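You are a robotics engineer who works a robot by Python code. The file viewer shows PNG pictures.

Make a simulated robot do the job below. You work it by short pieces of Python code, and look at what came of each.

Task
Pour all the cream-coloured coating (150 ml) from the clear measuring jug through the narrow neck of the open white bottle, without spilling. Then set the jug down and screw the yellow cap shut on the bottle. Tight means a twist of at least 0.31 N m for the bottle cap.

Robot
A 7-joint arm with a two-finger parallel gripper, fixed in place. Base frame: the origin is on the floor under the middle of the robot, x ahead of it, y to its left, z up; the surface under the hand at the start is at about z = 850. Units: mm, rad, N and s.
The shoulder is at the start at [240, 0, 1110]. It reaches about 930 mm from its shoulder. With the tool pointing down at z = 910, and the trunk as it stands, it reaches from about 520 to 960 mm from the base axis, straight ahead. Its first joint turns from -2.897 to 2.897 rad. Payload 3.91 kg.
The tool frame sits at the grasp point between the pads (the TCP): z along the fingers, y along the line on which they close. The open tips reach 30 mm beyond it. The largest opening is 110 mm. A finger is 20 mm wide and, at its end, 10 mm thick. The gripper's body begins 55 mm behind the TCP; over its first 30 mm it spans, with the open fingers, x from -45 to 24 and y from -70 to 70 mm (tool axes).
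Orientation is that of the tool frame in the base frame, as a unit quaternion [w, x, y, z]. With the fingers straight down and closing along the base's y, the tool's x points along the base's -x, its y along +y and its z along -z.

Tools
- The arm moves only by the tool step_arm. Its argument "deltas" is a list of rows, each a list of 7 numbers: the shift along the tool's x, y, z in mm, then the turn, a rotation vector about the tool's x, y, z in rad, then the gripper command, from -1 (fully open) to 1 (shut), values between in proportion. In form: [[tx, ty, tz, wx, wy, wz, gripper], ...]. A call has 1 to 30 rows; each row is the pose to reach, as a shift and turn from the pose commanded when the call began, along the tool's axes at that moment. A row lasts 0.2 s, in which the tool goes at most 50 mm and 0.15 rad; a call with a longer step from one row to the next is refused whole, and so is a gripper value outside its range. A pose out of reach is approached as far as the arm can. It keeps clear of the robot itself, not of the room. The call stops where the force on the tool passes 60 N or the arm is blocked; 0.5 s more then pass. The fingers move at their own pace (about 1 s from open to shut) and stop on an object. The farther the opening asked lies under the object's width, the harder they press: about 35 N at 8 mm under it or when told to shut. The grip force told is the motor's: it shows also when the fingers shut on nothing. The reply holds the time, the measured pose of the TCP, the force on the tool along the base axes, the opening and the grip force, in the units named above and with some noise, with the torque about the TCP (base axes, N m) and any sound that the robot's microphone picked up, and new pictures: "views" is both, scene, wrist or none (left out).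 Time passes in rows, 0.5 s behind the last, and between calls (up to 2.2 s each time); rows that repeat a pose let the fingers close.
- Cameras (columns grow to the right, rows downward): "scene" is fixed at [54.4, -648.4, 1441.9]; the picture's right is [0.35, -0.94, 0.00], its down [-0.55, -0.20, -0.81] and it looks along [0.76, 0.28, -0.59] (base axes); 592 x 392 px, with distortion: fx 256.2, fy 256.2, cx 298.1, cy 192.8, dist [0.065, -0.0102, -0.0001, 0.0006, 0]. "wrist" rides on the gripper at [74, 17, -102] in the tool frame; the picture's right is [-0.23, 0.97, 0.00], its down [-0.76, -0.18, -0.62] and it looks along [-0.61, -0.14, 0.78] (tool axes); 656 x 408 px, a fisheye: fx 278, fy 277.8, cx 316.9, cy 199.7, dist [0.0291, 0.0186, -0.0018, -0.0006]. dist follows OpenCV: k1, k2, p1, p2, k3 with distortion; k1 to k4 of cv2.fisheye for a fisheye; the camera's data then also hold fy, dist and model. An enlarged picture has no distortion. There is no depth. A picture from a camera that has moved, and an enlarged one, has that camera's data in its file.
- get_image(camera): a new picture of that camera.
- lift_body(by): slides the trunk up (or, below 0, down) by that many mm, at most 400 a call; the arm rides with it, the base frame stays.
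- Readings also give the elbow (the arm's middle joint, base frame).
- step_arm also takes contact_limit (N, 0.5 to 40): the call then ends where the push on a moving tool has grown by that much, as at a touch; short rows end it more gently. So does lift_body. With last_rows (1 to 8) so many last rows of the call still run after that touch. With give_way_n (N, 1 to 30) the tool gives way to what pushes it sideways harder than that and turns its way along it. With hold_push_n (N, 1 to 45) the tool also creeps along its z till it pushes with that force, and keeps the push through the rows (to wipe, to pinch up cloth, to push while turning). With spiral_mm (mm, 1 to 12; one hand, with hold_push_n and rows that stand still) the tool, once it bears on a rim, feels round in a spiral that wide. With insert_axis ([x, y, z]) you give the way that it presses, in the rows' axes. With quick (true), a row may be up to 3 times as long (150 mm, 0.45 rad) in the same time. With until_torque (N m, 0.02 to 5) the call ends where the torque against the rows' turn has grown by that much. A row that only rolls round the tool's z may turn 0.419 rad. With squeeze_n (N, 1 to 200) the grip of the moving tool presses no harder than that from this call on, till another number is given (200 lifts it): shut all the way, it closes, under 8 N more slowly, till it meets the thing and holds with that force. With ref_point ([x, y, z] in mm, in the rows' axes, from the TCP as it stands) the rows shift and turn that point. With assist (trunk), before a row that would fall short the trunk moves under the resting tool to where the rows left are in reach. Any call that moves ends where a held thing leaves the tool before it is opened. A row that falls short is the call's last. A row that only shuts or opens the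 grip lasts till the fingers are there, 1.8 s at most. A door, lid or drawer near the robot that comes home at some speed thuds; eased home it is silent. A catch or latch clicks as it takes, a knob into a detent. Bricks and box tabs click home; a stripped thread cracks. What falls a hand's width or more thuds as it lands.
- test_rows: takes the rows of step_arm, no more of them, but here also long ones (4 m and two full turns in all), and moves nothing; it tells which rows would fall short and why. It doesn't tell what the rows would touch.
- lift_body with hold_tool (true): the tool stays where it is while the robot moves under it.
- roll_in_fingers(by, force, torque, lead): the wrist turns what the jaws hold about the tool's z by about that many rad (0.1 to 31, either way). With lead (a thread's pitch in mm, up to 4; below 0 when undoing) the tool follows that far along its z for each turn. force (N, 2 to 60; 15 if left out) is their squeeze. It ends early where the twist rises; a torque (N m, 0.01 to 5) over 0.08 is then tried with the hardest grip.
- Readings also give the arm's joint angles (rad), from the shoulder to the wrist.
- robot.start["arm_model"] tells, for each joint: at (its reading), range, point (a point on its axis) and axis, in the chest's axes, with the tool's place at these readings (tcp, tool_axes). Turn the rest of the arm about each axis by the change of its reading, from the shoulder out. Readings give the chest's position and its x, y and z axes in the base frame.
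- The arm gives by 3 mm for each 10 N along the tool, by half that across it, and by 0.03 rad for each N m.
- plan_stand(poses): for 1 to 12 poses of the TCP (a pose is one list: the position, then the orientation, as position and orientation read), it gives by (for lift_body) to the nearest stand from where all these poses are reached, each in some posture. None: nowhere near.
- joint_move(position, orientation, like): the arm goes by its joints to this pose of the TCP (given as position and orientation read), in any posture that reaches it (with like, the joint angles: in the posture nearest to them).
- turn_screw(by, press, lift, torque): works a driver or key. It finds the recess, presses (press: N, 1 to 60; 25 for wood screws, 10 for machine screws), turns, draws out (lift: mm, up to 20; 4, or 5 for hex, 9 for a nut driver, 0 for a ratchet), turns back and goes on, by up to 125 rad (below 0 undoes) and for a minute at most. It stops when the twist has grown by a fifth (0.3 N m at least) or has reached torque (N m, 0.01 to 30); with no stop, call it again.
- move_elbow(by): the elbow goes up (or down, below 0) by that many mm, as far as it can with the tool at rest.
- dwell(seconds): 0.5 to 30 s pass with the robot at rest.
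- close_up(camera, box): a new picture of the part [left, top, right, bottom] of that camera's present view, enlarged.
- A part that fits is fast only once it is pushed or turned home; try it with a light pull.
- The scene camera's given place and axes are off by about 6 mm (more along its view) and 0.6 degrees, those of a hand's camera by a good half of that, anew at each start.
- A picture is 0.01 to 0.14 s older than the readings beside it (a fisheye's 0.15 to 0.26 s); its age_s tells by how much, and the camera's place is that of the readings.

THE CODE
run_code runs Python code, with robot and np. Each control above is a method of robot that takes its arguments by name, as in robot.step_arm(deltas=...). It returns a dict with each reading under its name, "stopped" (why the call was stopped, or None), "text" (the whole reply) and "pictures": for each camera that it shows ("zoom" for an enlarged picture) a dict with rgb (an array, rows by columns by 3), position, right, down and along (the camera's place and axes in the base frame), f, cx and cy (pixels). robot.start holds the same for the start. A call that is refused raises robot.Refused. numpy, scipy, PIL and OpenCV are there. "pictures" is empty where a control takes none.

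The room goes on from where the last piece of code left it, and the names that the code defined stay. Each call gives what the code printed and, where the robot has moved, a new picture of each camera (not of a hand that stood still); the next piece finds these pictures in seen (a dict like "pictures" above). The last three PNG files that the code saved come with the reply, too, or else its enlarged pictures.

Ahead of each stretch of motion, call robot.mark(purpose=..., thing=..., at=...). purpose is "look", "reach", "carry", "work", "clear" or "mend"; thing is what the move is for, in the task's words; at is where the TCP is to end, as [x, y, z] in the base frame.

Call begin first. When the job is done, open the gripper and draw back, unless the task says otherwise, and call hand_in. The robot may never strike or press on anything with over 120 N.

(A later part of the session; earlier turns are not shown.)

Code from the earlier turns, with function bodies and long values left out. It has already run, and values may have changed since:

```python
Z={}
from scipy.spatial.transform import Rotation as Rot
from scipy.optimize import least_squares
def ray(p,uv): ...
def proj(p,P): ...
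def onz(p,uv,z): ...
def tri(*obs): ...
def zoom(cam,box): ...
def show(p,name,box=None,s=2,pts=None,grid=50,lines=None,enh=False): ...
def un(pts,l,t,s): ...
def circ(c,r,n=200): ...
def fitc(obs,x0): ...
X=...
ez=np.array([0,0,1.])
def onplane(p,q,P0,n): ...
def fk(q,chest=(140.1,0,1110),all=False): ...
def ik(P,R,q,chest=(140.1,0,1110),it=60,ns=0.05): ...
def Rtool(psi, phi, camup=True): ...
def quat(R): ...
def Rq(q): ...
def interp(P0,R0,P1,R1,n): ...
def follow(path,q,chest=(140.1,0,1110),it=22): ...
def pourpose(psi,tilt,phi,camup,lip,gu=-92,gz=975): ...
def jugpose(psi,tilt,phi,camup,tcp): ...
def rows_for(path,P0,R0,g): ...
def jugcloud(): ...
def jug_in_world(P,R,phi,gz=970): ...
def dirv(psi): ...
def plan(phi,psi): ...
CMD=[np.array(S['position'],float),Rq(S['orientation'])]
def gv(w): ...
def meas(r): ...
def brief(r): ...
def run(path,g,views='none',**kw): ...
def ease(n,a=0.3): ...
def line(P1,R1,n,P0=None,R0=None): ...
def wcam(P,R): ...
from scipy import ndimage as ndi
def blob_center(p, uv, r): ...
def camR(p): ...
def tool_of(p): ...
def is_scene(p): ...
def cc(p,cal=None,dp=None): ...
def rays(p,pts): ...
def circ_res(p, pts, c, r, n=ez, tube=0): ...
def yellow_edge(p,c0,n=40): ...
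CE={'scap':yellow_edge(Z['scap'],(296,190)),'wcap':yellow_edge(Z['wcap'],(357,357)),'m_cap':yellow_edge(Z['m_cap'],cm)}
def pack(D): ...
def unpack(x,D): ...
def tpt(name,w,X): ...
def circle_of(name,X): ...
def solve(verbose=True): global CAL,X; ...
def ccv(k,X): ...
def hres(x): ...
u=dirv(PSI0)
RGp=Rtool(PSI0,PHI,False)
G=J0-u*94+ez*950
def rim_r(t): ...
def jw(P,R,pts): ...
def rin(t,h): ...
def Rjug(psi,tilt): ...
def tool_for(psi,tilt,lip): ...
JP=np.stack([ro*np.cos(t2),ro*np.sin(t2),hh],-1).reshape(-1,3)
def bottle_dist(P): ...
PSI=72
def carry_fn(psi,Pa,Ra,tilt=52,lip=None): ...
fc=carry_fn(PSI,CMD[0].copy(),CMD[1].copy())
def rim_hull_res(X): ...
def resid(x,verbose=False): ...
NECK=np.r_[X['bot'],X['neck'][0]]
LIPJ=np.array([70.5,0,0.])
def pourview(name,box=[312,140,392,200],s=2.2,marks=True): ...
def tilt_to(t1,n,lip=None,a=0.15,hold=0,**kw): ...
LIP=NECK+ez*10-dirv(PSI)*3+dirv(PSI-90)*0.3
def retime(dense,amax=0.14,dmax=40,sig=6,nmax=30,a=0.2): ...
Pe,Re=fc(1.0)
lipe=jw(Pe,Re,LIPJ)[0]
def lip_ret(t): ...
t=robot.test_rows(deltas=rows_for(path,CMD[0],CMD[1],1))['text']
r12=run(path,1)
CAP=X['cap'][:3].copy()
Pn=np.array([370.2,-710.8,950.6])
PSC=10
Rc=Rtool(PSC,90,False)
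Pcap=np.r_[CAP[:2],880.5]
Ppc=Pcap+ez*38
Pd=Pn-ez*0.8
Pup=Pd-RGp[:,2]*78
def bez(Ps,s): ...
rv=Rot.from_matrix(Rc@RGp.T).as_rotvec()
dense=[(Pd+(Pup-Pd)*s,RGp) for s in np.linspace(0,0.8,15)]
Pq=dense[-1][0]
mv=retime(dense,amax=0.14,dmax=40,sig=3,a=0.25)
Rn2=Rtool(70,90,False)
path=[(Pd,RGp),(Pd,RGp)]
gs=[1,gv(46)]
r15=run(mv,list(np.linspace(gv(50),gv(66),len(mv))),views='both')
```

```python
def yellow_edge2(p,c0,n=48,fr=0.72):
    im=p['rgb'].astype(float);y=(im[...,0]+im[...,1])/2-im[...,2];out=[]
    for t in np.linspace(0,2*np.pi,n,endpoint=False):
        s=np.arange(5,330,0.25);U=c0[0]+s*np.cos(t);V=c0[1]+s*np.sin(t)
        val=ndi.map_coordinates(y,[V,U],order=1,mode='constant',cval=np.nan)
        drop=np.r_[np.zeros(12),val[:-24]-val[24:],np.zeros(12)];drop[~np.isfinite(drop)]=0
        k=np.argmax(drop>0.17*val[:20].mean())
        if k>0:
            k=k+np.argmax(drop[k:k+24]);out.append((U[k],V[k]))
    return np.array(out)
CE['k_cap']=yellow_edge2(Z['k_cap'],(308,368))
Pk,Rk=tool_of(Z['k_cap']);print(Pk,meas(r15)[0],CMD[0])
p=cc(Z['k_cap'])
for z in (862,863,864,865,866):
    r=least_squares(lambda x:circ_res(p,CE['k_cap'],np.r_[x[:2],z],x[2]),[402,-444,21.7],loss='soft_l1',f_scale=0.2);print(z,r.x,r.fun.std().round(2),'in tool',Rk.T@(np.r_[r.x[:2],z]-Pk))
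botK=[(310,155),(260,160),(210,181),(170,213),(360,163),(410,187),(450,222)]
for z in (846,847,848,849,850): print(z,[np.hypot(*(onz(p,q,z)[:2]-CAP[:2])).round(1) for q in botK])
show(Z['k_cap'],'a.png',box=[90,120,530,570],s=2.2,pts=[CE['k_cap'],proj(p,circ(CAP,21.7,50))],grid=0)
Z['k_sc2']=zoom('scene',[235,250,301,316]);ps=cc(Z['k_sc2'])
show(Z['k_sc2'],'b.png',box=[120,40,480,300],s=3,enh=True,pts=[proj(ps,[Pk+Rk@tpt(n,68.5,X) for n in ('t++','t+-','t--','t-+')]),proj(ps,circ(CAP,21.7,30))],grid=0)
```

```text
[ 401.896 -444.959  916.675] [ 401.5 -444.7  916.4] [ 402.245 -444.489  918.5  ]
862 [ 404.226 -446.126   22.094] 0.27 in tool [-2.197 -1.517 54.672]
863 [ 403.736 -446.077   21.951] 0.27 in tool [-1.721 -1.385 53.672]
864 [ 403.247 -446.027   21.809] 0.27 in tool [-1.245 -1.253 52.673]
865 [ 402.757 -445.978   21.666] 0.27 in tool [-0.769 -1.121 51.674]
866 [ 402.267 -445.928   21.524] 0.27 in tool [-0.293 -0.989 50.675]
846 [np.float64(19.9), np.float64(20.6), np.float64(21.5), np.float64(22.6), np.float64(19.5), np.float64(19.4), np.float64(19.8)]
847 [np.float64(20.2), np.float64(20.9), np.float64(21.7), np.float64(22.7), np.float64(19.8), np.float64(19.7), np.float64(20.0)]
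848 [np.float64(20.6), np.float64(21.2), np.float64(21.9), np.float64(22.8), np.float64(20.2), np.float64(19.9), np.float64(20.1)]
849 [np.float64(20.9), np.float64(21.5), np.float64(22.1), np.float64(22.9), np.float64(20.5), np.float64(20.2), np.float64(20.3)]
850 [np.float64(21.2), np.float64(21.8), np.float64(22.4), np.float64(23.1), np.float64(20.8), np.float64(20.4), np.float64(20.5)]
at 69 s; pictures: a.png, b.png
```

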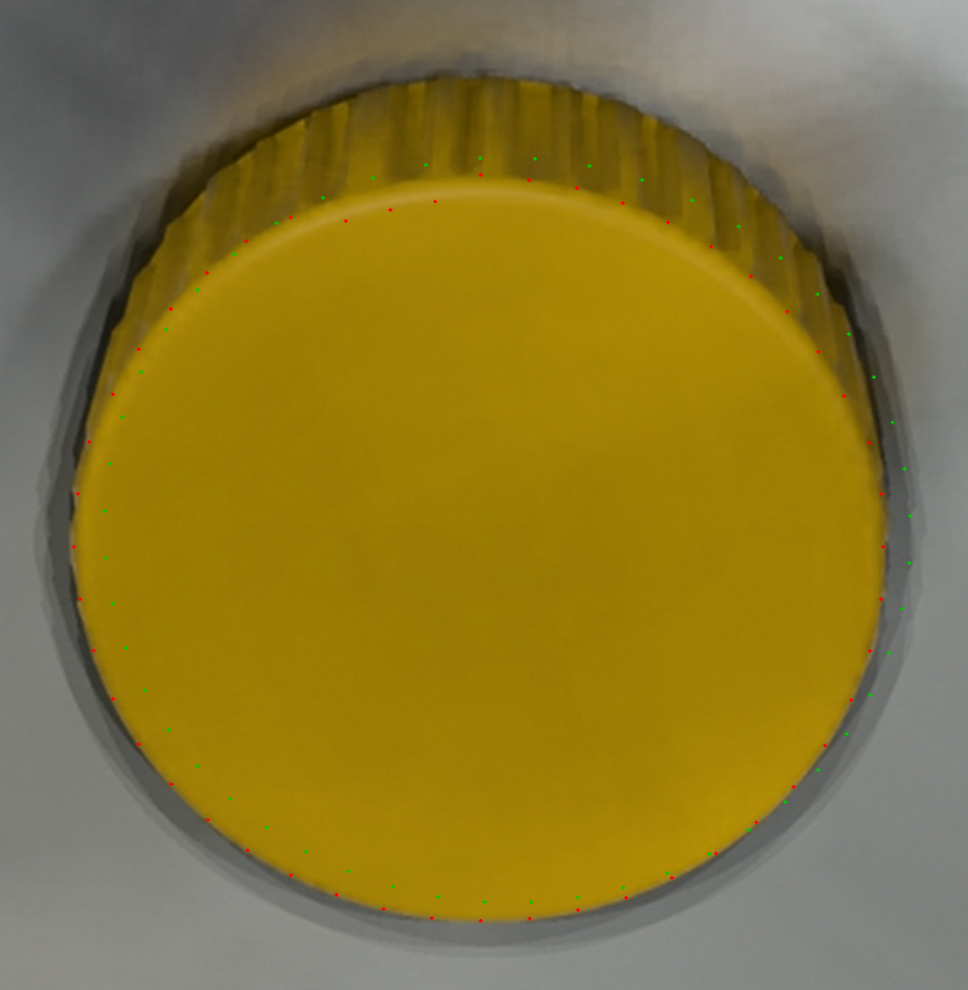

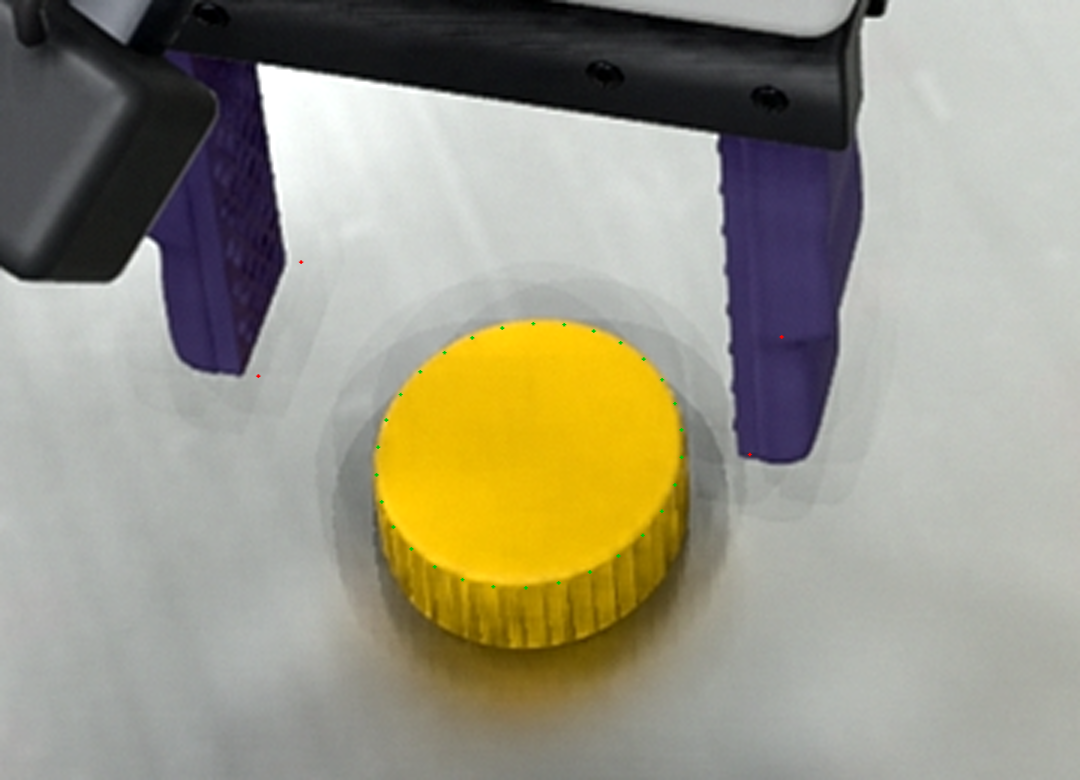

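```python
Pcap=CMD[0]+Rc@np.array([-0.8,-1.3,35.3]);print(Pcap)
robot.mark(purpose='reach',thing='yellow cap',at=[float(x) for x in Pcap])
path=line(Pcap,Rc,5);gs=list(np.linspace(gv(64),gv(54),5))+[gv(52),1,1];path+=[path[-1]]*3
r16=run(path,gs,views='both')
Z['h_cap']=zoom('wrist',[245,80,385,220]);Z['h_sc']=zoom('scene',[235,250,301,316])
```

```text
[ 403.259 -445.63   883.2  ]
{'time_s': 71.4, 'stopped': None, 'position': [403.0, -446.1, 881.5], 'orientation': [0.0, -0.086, 0.996, 0.001], 'force': [0.3, 0.4, 0.0], 'wrist_torque': [0.04, 0.0, -0.01], 'opening': 42.3, 'grasp_force': 35.0, 'joint angles': [0.284, 1.522, 1.751, 1.876, -1.47, -1.415, -2.344], 'chest position': [139.2, 0.7, 1168.6]}
  >> mean force: [0.08, -0.03, -0.02]
  >> joints allow a turn about the tool's z of: [5.236, -0.873]
  err [-0.259 -0.47  -1.7  ] [ 0.002  0.    -0.002]
at 71 s; pictures: scene, wrist, 102_zoom.png, 103_zoom.png
```

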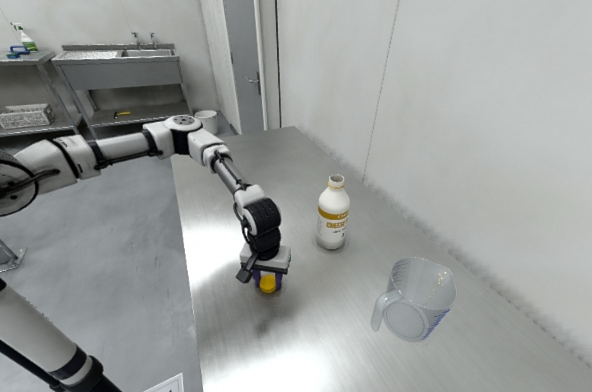

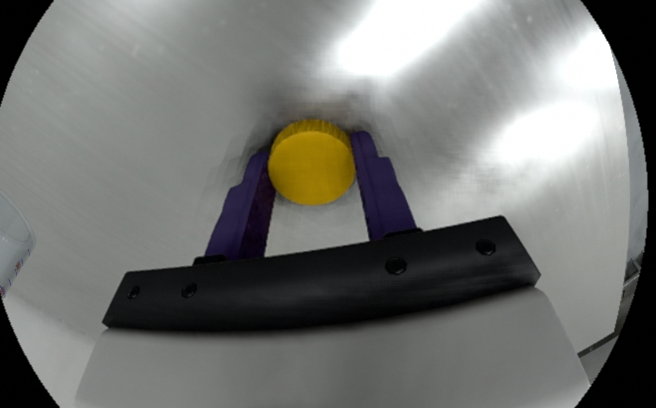

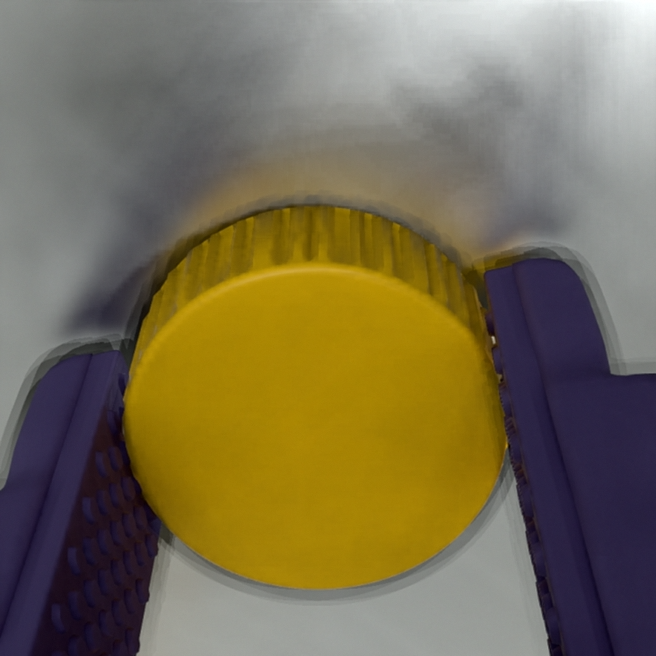

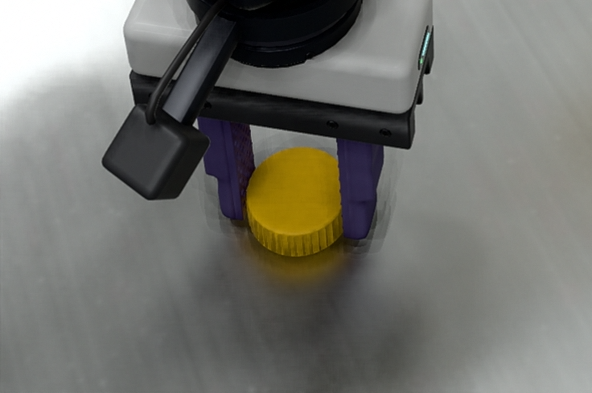

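```python
def cap_in_tool(k,c0,mask=None):
    E=yellow_edge2(Z[k],c0)
    if mask is not None:E=E[mask(E)]
    p=cc(Z[k]);P,R=tool_of(Z[k])
    r=least_squares(lambda x:circ_res(p,E,P+R@x[:3],21.7,n=-R[:,2]),[0,0,17],loss='cauchy',f_scale=0.15)
    return r.x,np.median(np.abs(r.fun)),E
ct,e,E=cap_in_tool('h_cap',(315,425),lambda E:(E[:,0]<485));print(ct,e)
Ph,Rh=tool_of(Z['h_cap']);p=cc(Z['h_cap'])
show(Z['h_cap'],'a.png',box=[90,170,540,610],s=2.2,grid=0,pts=[E,proj(p,circ(ct,21.7,50)@Rh.T+Ph),proj(p,circ(ct+[0,0,16.5],21.7,50)@Rh.T+Ph)])
CT=ct
def cap_carry(psi):
    R1=Rtool(psi,90,False);P1=NECK+ez*(33.5+38)-R1@np.r_[CT[:2],0];P0=CMD[0]
    dense=[]
    for s in np.linspace(0,1,100):
        w=np.clip((s-0.25)/0.7,0,1);w=w*w*(3-2*w)
        dense.append((bez([P0,P0+ez*150,np.r_[P0[:2]*0.7+P1[:2]*0.3,P1[2]+15],P1],s),Rtool(PSC+(psi-PSC)*w,90,False)))
    return retime(dense,amax=0.14,dmax=38,sig=0,a=0.3)
for psi in (50,60,70,80):
    mv=cap_carry(psi);Q,w=follow(mv,r16['joint angles'],(139.2,0.7,1168.6))
    print(psi,len(mv),Q[-1].round(2),Q[:,6].min().round(2),np.round(w,2),robot.test_rows(deltas=rows_for(mv+[(mv[-1][0]-ez*50,mv[-1][1])],CMD[0],CMD[1],1))['text'])
print([round(bottle_dist(np.array([P+R@np.array([0,y,33]) for y in (-35,0,35)]))) for P,R in mv])
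```

```text
[-0.031  0.169 16.22 ] 0.048538642869205395
50 14 [ 0.59  1.87  1.6   0.75 -1.79 -1.77 -2.23] -2.48 [0. 0.] every row is in reach
60 15 [ 0.59  1.88  1.61  0.75 -1.81 -1.77 -2.4 ] -2.63 [0. 0.] every row is in reach
70 16 [ 0.59  1.88  1.64  0.75 -1.83 -1.76 -2.57] -2.78 [0. 0.] every row is in reach
80 18 [ 0.59  1.9   1.67  0.75 -1.87 -1.74 -2.74] -2.93 [0. 0.] every row is in reach
[175, 175, 173, 168, 160, 146, 130, 118, 107, 99, 88, 72, 56, 41, 39, 40, 39, 38]
at 71 s; pictures: scene, wrist, a.png
```

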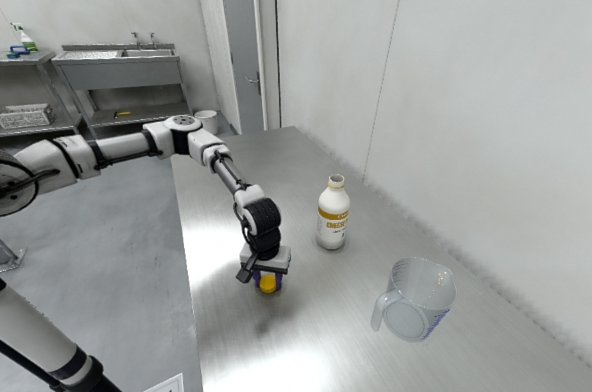

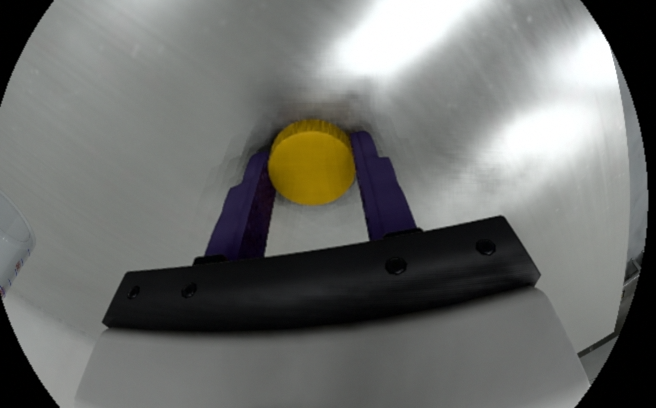

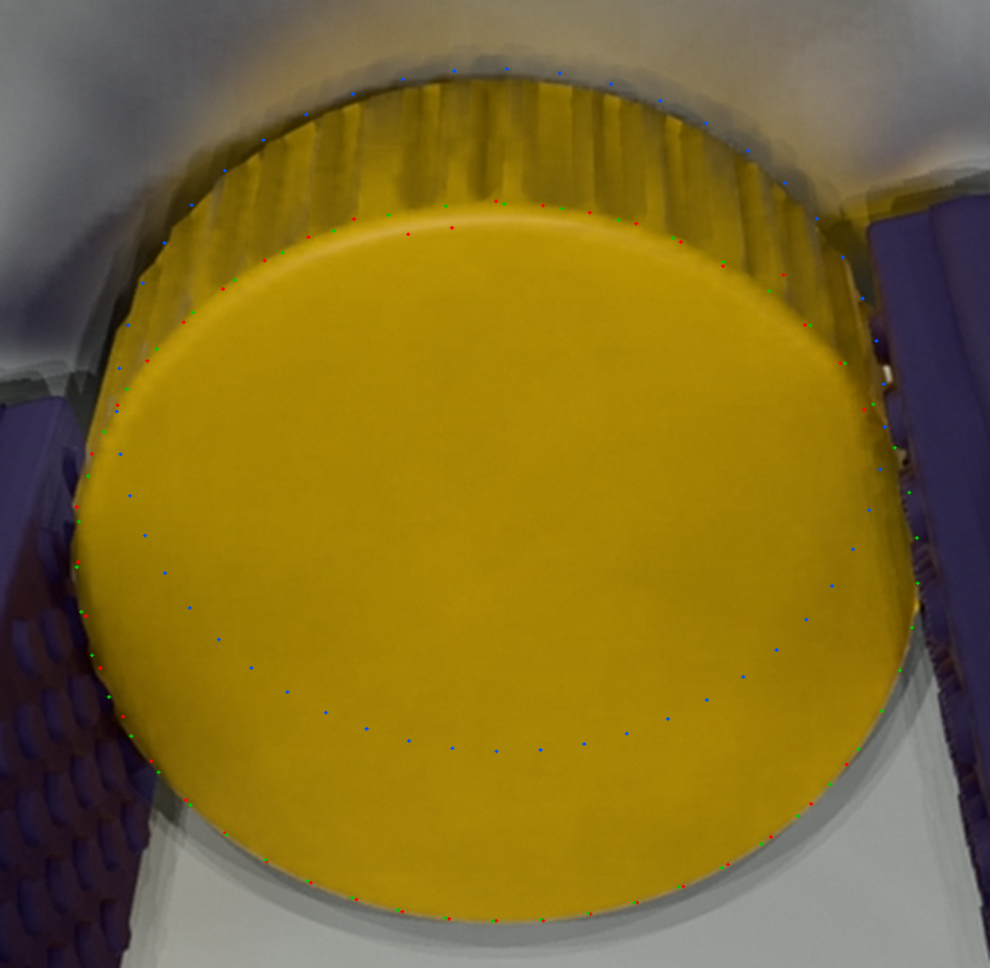

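```python
def cap_carry(psi):
    R1=Rtool(psi,90,False);P1=NECK+ez*(32+38)-R1@np.r_[CT[:2],0];P0=CMD[0]
    dense=[]
    for s in np.linspace(0,1,100):
        w=np.clip((s-0.1)/0.9,0,1)**1.6
        dense.append((bez([P0,P0+ez*150,np.r_[P0[:2]*0.7+P1[:2]*0.3,P1[2]+15],P1],s),Rtool(PSC+(psi-PSC)*w,90,False)))
    return retime(dense,amax=0.14,dmax=38,sig=0,a=0.3)
PSN=82;mv=cap_carry(PSN);Q,w=follow(mv,r16['joint angles'],(139.2,0.7,1168.6));print(len(mv),Q[:,6].round(2),w)
t=robot.test_rows(deltas=rows_for(mv,CMD[0],CMD[1],1))['text'];print(t);assert 'every row' in t
robot.mark(purpose='carry',thing='yellow cap',at=[float(x) for x in NECK+ez*22])
r17=run(mv+[mv[-1]],1,views='both')
Z['n_w']=zoom('wrist',[235,55,395,215]);Z['n_sc']=zoom('scene',[305,135,375,205])
pw=cc(Z['n_w']);ps=cc(Z['n_sc']);Pq,Rq_=tool_of(Z['n_w']);print(Pq)
RING=np.r_[NECK[:2],X['ring'][0]]
show(Z['n_w'],'a.png',s=1.8,grid=0,pts=[proj(pw,circ(NECK,19,40)),proj(pw,circ(CT,21.7,40)@Rq_.T+Pq),proj(pw,circ(RING,21.9,40))])
show(Z['n_sc'],'b.png',box=[120,0,480,393],s=2.8,grid=0,pts=[proj(ps,circ(NECK,19,30)),proj(ps,circ(CT,21.7,30)@Rq_.T+Pq),proj(ps,circ(CT+[0,0,16],21.7,30)@Rq_.T+Pq)])
```

```text
16 [-2.34 -2.34 -2.34 -2.35 -2.38 -2.42 -2.48 -2.53 -2.59 -2.64 -2.69 -2.73 -2.76 -2.78 -2.78 -2.78] (np.float64(3.595093471822542e-13), np.float64(4.431595903739546e-16))
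every row is in reach
{'time_s': 75.0, 'stopped': None, 'position': [614.2, -556.8, 1146.3], 'orientation': [0.0, -0.655, 0.756, 0.001], 'force': [0.7, 0.1, -0.3], 'wrist_torque': [0.01, 0.02, 0.02], 'opening': 42.3, 'grasp_force': 34.8, 'joint angles': [0.583, 1.847, 1.546, 0.759, -1.749, -1.787, -2.796], 'chest position': [140.3, 0.1, 1169.2]}
  >> joints allow a turn about the tool's z of: [5.76, -0.175]
  err [-0.294 -1.022 -0.555] [ 0.002  0.001 -0.003]
[ 614.581 -556.652 1144.731]
at 75 s; pictures: scene, wrist, a.png, b.png
```

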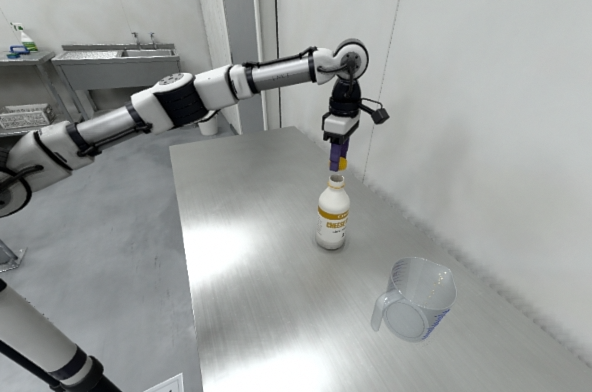

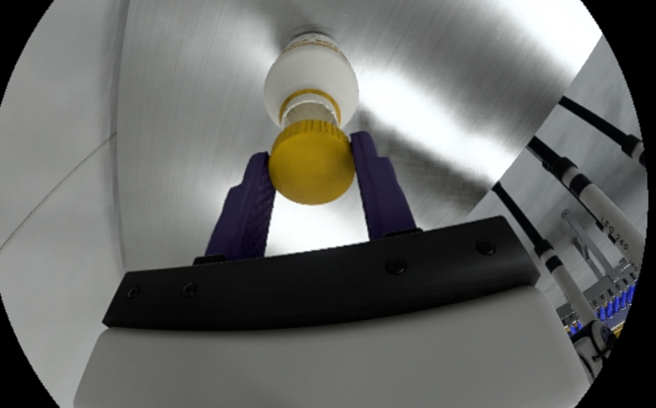

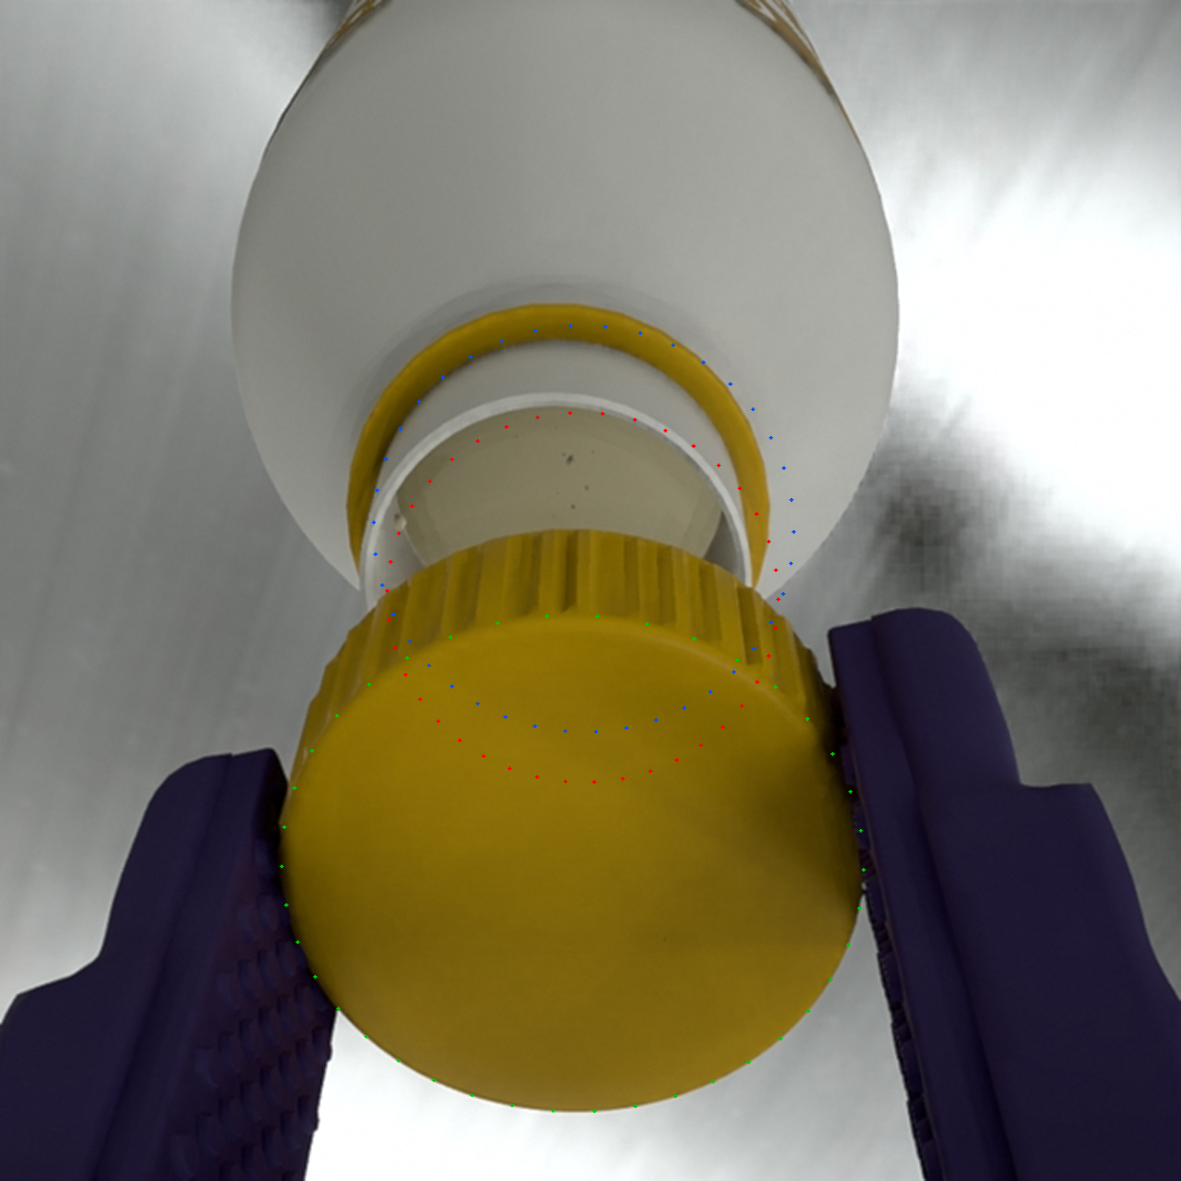

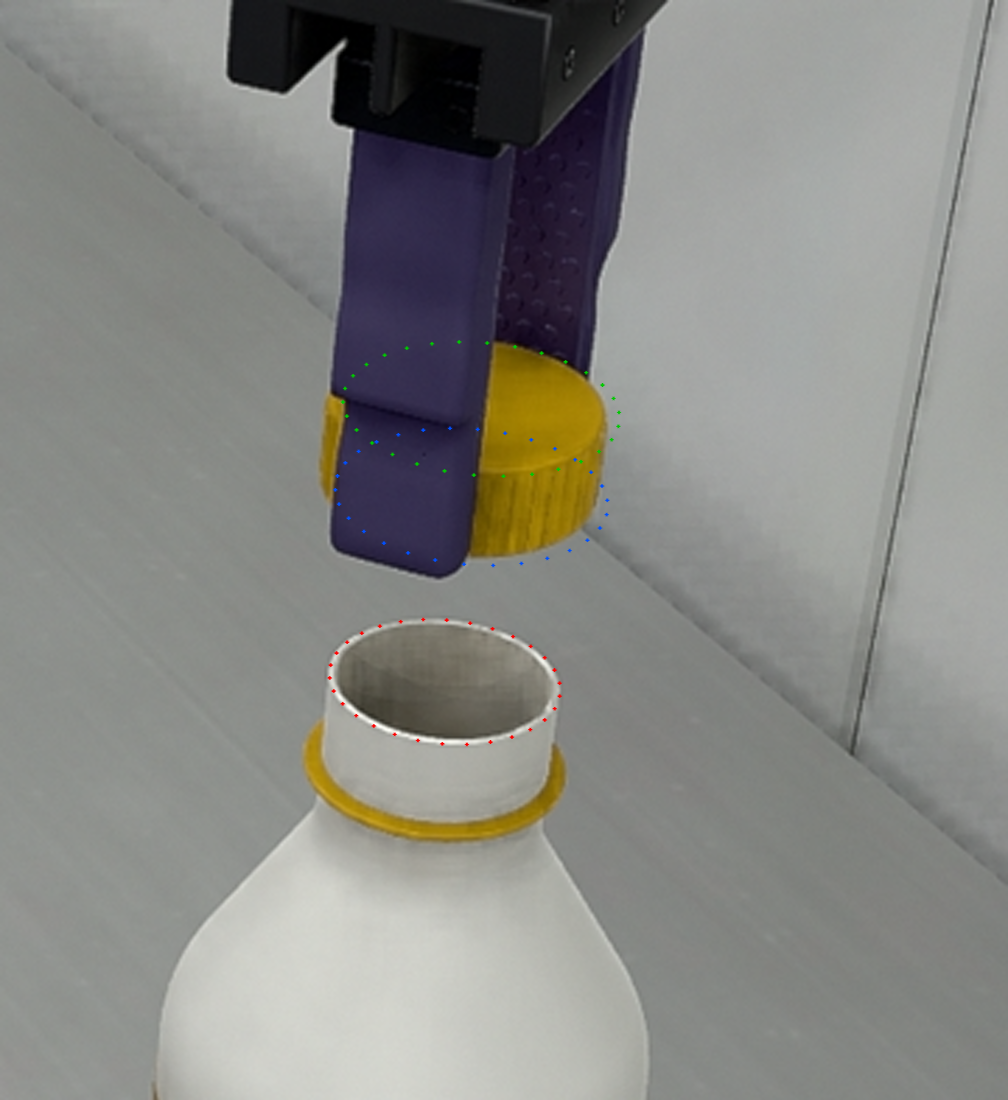

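```python
nk=un([(361,585),(366,525),(392,470),(440,425),(500,399),(560,392),(620,402),(680,434),(725,485),(748,545)],0,0,1.8)
rg=un([(347,510),(358,440),(400,372),(470,322),(555,303),(640,318),(710,365),(756,435),(770,510)],0,0,1.8)
cs=un([(500,342),(545,352),(585,378),(605,410),(595,440),(560,462),(505,471)],120,0,2.8)
cb=un([(480,557),(520,554),(560,541),(590,518),(321,480),(328,499)],120,0,2.8)
def f(x,verbose=False):
    # x: true tool offset from reading; cap height
    P=Pq+x[:3];pw2=dict(pw);pw2['position']=pw['position']+x[:3]
    e=[circ_res(pw2,nk,NECK,19)/0.15,circ_res(pw2,rg,RING,X['ring'][1],tube=1.3)/0.2,circ_res(ps,cs,P+Rq_@CT,21.5)/0.3,circ_res(ps,cb,P+Rq_@(CT+[0,0,x[3]]),21.7)/0.3]
    if verbose:print([a.round(1) for a in e])
    return np.concatenate(e)
r=least_squares(f,[0,0,0,16]);print(r.x);f(r.x,True)
r2_=least_squares(lambda x:f(np.r_[x,16])[:19],[0,0,0]);print('wrist only',r2_.x)
Ptrue=Pq+r.x[:3];off=NECK-(Ptrue+Rq_@CT);print('neck - cap top',off,'cmd',CMD[0],'true',Ptrue)
print('tool z',Rq_[:,2],meas(r17)[1][:,2])
```

```text
[-1.81   2.289  1.367 15.474]
[array([ 0.2,  1.1,  1.3,  0.3, -0.6, -0.6, -0.1,  0.3,  0.1, -0.2]), array([1.3, 1.4, 0.7, 0.4, 0.8, 1.6, 1.5, 1.3, 0.7]), array([-0. ,  1.5,  0.6,  1.6,  2.3,  2.1,  0.7]), array([-0.4,  0.3,  0.6,  1.9, -1.1, -1.8])]
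wrist only [-1.607  2.774 -0.207]
neck - cap top [  1.747  -1.385 -53.023] cmd [ 614.494 -555.778 1146.855] true [ 612.771 -554.363 1146.098]
tool z [-0.002 -0.002 -1.   ] [-0.001  0.002 -1.   ]
at 75 s; pictures: none, as the robot has not moved
```

```python
Rn=CMD[1].copy();Pa=CMD[0]+np.array([1.7,-1.6,0]);Z0=Pa[2]-37.4 # command height at which the cap's edge is level with the neck's top
P0=CMD[0].copy()
path=[(np.r_[P0[:2]+(Pa-P0)[:2]*min(1,2*s),P0[2]+(Z0+4-P0[2])*s],Rn) for s in ease(6,0.4)]
robot.mark(purpose='carry',thing='yellow cap',at=[float(Pa[0]),float(Pa[1]),float(Z0-10)])
r18=run(path,1)
path=[(np.r_[Pa[:2],z],Rn) for z in np.arange(Z0+2,Z0-17,-1.5)]
r19=run(path,1,contact_limit=4,views='both')
print('Z0',Z0)
Z['o_w']=zoom('wrist',[235,55,395,215]);Z['o_sc']=zoom('scene',[310,155,370,215])
```

```text
{'time_s': 76.5, 'stopped': None, 'position': [617.4, -556.1, 1112.4], 'orientation': [-0.001, -0.655, 0.755, 0.001], 'force': [0.6, -0.4, -0.2], 'wrist_torque': [0.0, 0.01, 0.0], 'opening': 42.3, 'grasp_force': 35.2, 'joint angles': [0.559, 1.81, 1.578, 0.817, -1.754, -1.73, -2.817], 'chest position': [140.7, 0.5, 1169.4]}
  >> joints allow a turn about the tool's z of: [5.76, -0.175]
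  err [ 1.206  1.278 -1.055] [ 0.     0.003 -0.002]
{'time_s': 78.0, 'stopped': "stopped in row 5: the force on the tool changed by as much as was asked; the commanded pose now lies on the row's line, as far along as the tool got", 'position': [615.3, -557.4, 1110.0], 'orientation': [-0.001, -0.655, 0.755, 0.001], 'force': [0.0, 0.6, 0.3], 'wrist_torque': [0.02, -0.01, -0.03], 'opening': 42.3, 'grasp_force': 35.0, 'joint angles': [0.555, 1.805, 1.574, 0.824, -1.749, -1.728, -2.82], 'chest position': [140.6, 0.6, 1169.3]}
  >> joints allow a turn about the tool's z of: [5.76, -0.175]
  >> stopped in row 5: the force on the tool changed by as much as was asked; the commanded pose now lies on the row's line, as far along as the tool got
  err [-0.894 -0.022 16.545] [ 0.     0.003 -0.002]
Z0 1109.4552954947749
at 78 s; pictures: scene, wrist, 117_zoom.png, 118_zoom.png
```

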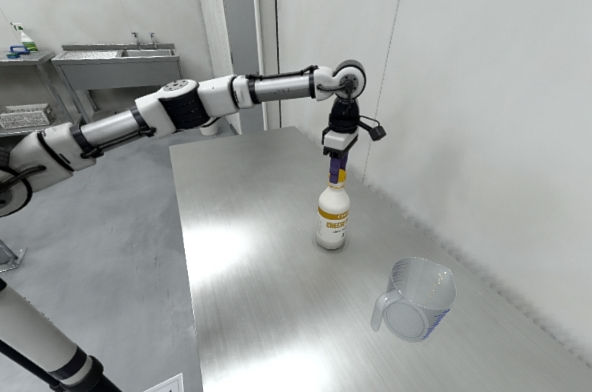

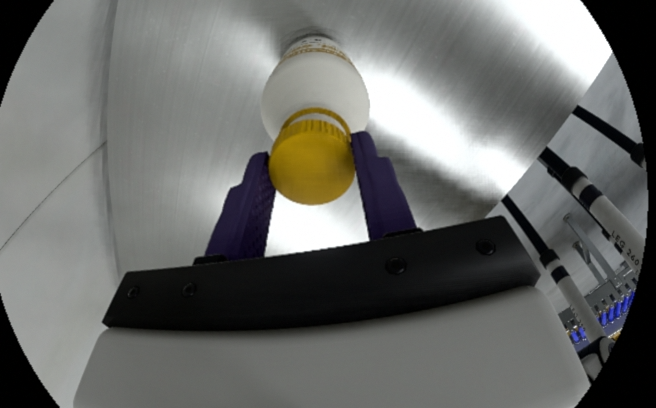

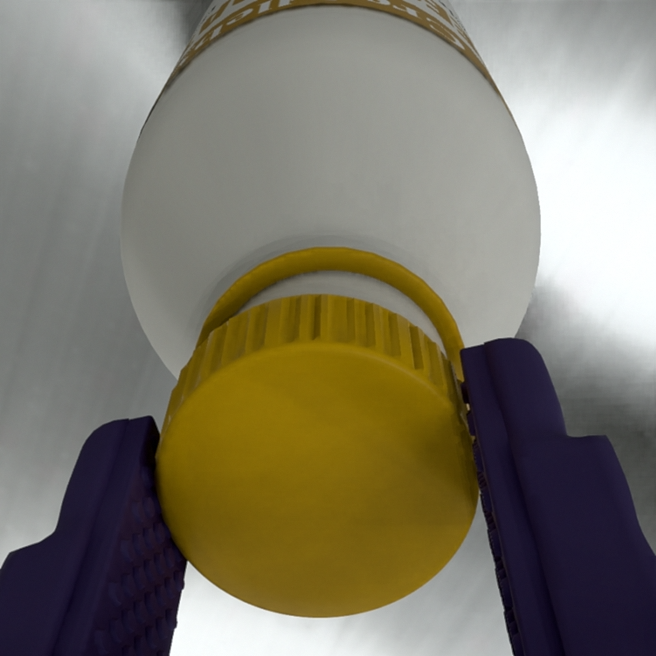

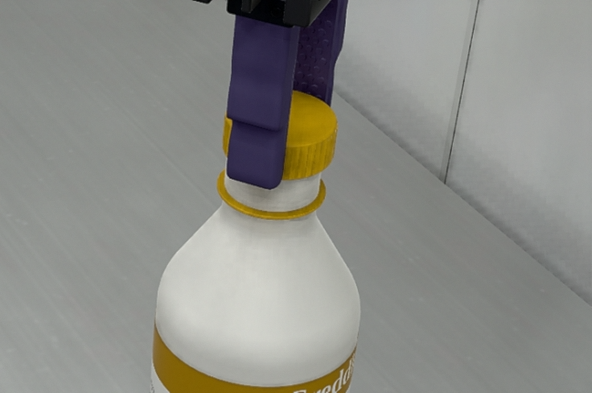

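```python
pw=cc(Z['o_w']);ps=cc(Z['o_sc']);Pq,Rq_=tool_of(Z['o_w']);print(Pq)
def outer_yellow(p,c0,angs,r0,r1):
    im=p['rgb'].astype(float);y=(im[...,0]+im[...,1])/2-im[...,2];out=[]
    for t in np.radians(angs):
        s=np.arange(r1,r0,-0.25);U=c0[0]+s*np.cos(t);V=c0[1]+s*np.sin(t);val=ndi.map_coordinates(y,[V,U],order=1)
        k=np.argmax(val>50)
        if k>0:out.append((U[k],V[k]))
    return np.array(out)
rgo=outer_yellow(Z['o_w'],(332,378),np.arange(205,345,8),100,170)
x=least_squares(lambda x:circ_res(pw,rgo,Pq+Rq_@x,X['ring'][1]+0.15,tube=1.3),[0,0,48]);print('ring in tool',x.x,x.fun.std())
for zz in (47,48,49,50):
    x=least_squares(lambda x:circ_res(pw,rgo,Pq+Rq_@np.r_[x[:2],zz],X['ring'][1]+0.15,tube=1.3),[0,0]);print(zz,x.x,x.fun.std())
ct,e,E=cap_in_tool('o_w',(317,480),lambda E:(E[:,0]<460));print('cap in tool',ct,e)
show(Z['o_w'],'a.png',box=[130,200,530,640],s=2.4,grid=0,pts=[rgo,E])
Z['o_sc2']=zoom('scene',[318,163,358,198]);ps=cc(Z['o_sc2'])
show(Z['o_sc2'],'b.png',box=[100,0,500,393],s=2.8,grid=0,pts=[proj(ps,circ(RING,21.9,30))])
```

```text
[ 615.878 -557.439 1110.236]
ring in tool [-1.101  1.484 50.235] 0.025771770246018396
47 [-0.085  1.695] 0.1058793329727821
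48 [-0.399  1.63 ] 0.07594088228208151
49 [-0.713  1.564] 0.04735946526170596
50 [-1.027  1.499] 0.026867941860018493
cap in tool [-0.035  0.234 16.18 ] 0.10916618668639497
at 78 s; pictures: a.png, b.png
```

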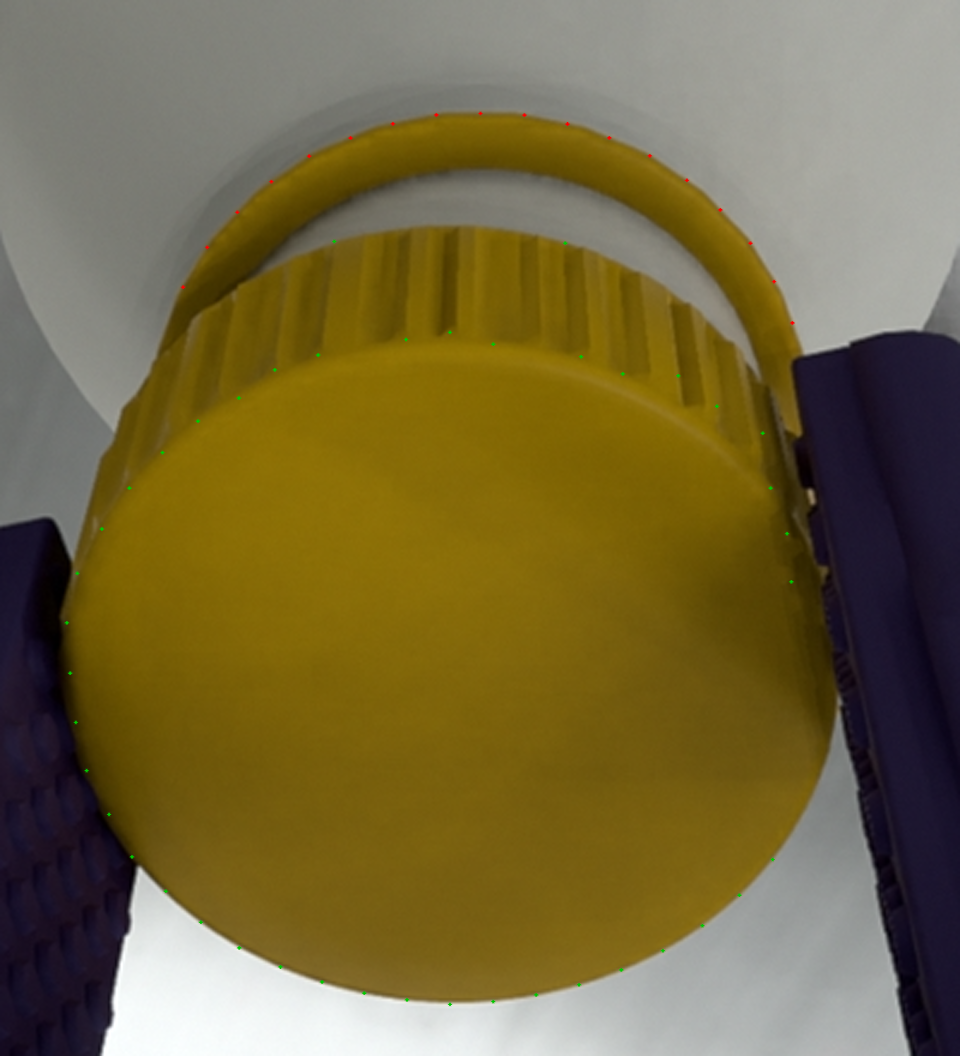

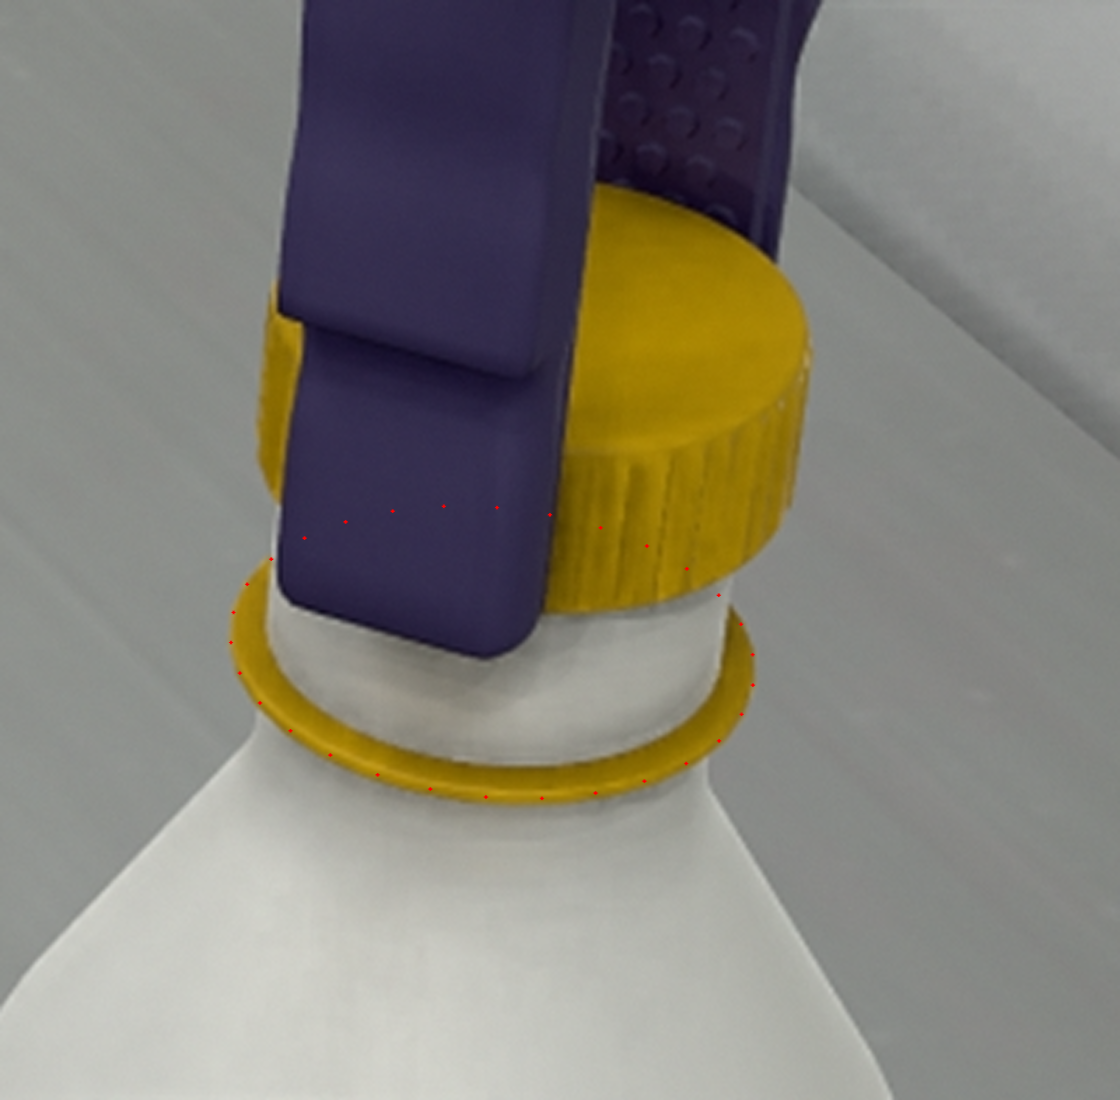

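```python
def ring_in_tool(k,zfix=None):
    p=cc(Z[k]);P,R=tool_of(Z[k]);E=outer_yellow(Z[k],(325,385),np.arange(215,335,6),80,175)
    x=least_squares(lambda x:circ_res(p,E,P+R@x,X['ring'][1]+0.15,tube=1.3),[0,0,45]);return x.x,x.fun.std(),E
rows=[[-1.0,1.3,0,0,0,0,1]]*2+[[-1.0,1.3,float(z),0,0,0,1] for z in np.arange(1,16,1.25)]
r20=robot.step_arm(deltas=rows,contact_limit=4,views='both');brief(r20)
Z['q_w']=zoom('wrist',[235,55,395,215]);Z['q_sc']=zoom('scene',[318,163,358,198])
print(ring_in_tool('q_w')[:2])
```

```text
{'time_s': 81.1, 'stopped': "stopped in row 13: the force on the tool changed by as much as was asked; the commanded pose now lies on the row's line, as far along as the tool got", 'position': [615.0, -556.3, 1099.6], 'orientation': [-0.001, -0.655, 0.755, 0.001], 'force': [-0.3, 0.5, -2.5], 'wrist_torque': [0.03, 0.02, 0.0], 'opening': 42.3, 'grasp_force': 34.9, 'joint angles': [0.545, 1.789, 1.571, 0.848, -1.74, -1.716, -2.834], 'chest position': [140.8, 0.4, 1169.3]}
  >> joints allow a turn about the tool's z of: [5.76, -0.175]
  >> stopped in row 13: the force on the tool changed by as much as was asked; the commanded pose now lies on the row's line, as far along as the tool got
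(array([-0.481,  0.032, 39.741]), np.float64(0.030395489912607876))
at 81 s; pictures: scene, wrist, 122_zoom.png, 123_zoom.png
```

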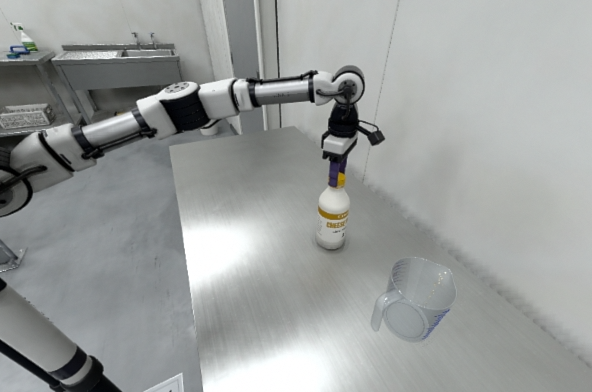

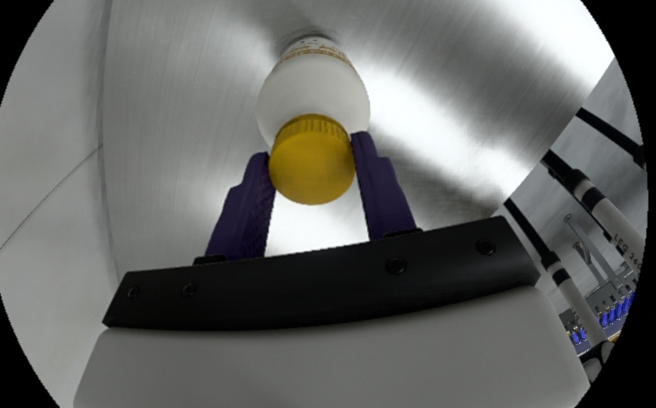

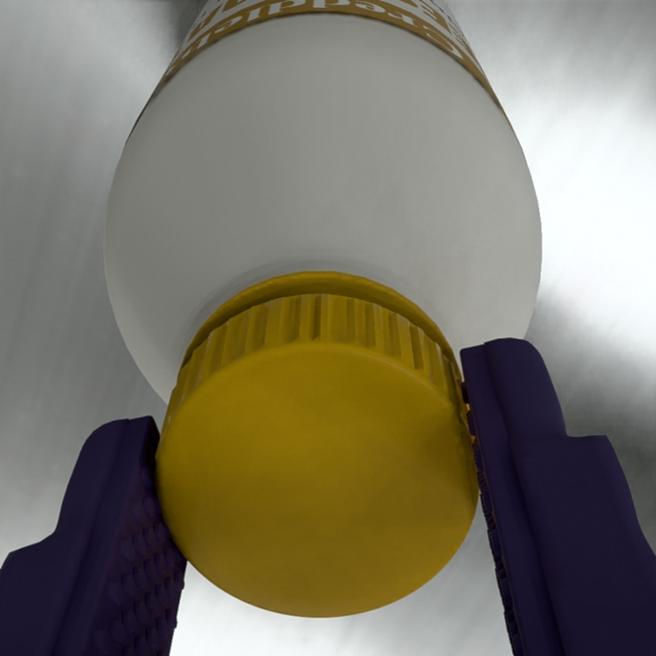

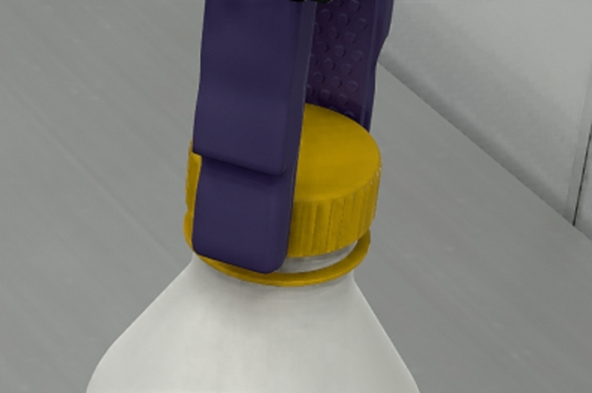

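```python
Z['b0']=zoom('scene',[285,165,380,260])
robot.mark(purpose='work',thing='yellow cap',at=[615.0,-556.3,1095.0])
ang=list(ease(19,0.15)*3.6)
rows=[[0,0,0,0,0,0,1]]*2+[[0,0,0,0,0,float(a),1] for a in ang]
r21=robot.step_arm(deltas=rows,hold_push_n=18,until_torque=0.25,views='both');brief(r21)
Z['t1_w']=zoom('wrist',[235,55,395,215]);Z['t1_sc']=zoom('scene',[285,165,380,260]);Z['t1_sc2']=zoom('scene',[318,163,358,198])
print(ring_in_tool('t1_w')[:2])
```

```text
{'time_s': 85.7, 'stopped': None, 'position': [614.8, -556.1, 1098.0], 'orientation': [0.004, 0.884, 0.468, 0.0], 'force': [3.2, -0.8, 19.9], 'wrist_torque': [-0.03, -0.15, 0.03], 'opening': 42.3, 'grasp_force': 34.8, 'joint angles': [0.548, 1.681, 1.347, 0.867, -1.508, -1.806, 0.749], 'chest position': [140.0, 0.0, 1170.2]}
  >> joints allow a turn about the tool's z of: [2.269, -3.665]
(array([-0.397, -0.076, 37.418]), np.float64(0.03176379558516473))
at 86 s; pictures: scene, wrist, 127_zoom.png, 128_zoom.png, 129_zoom.png
```

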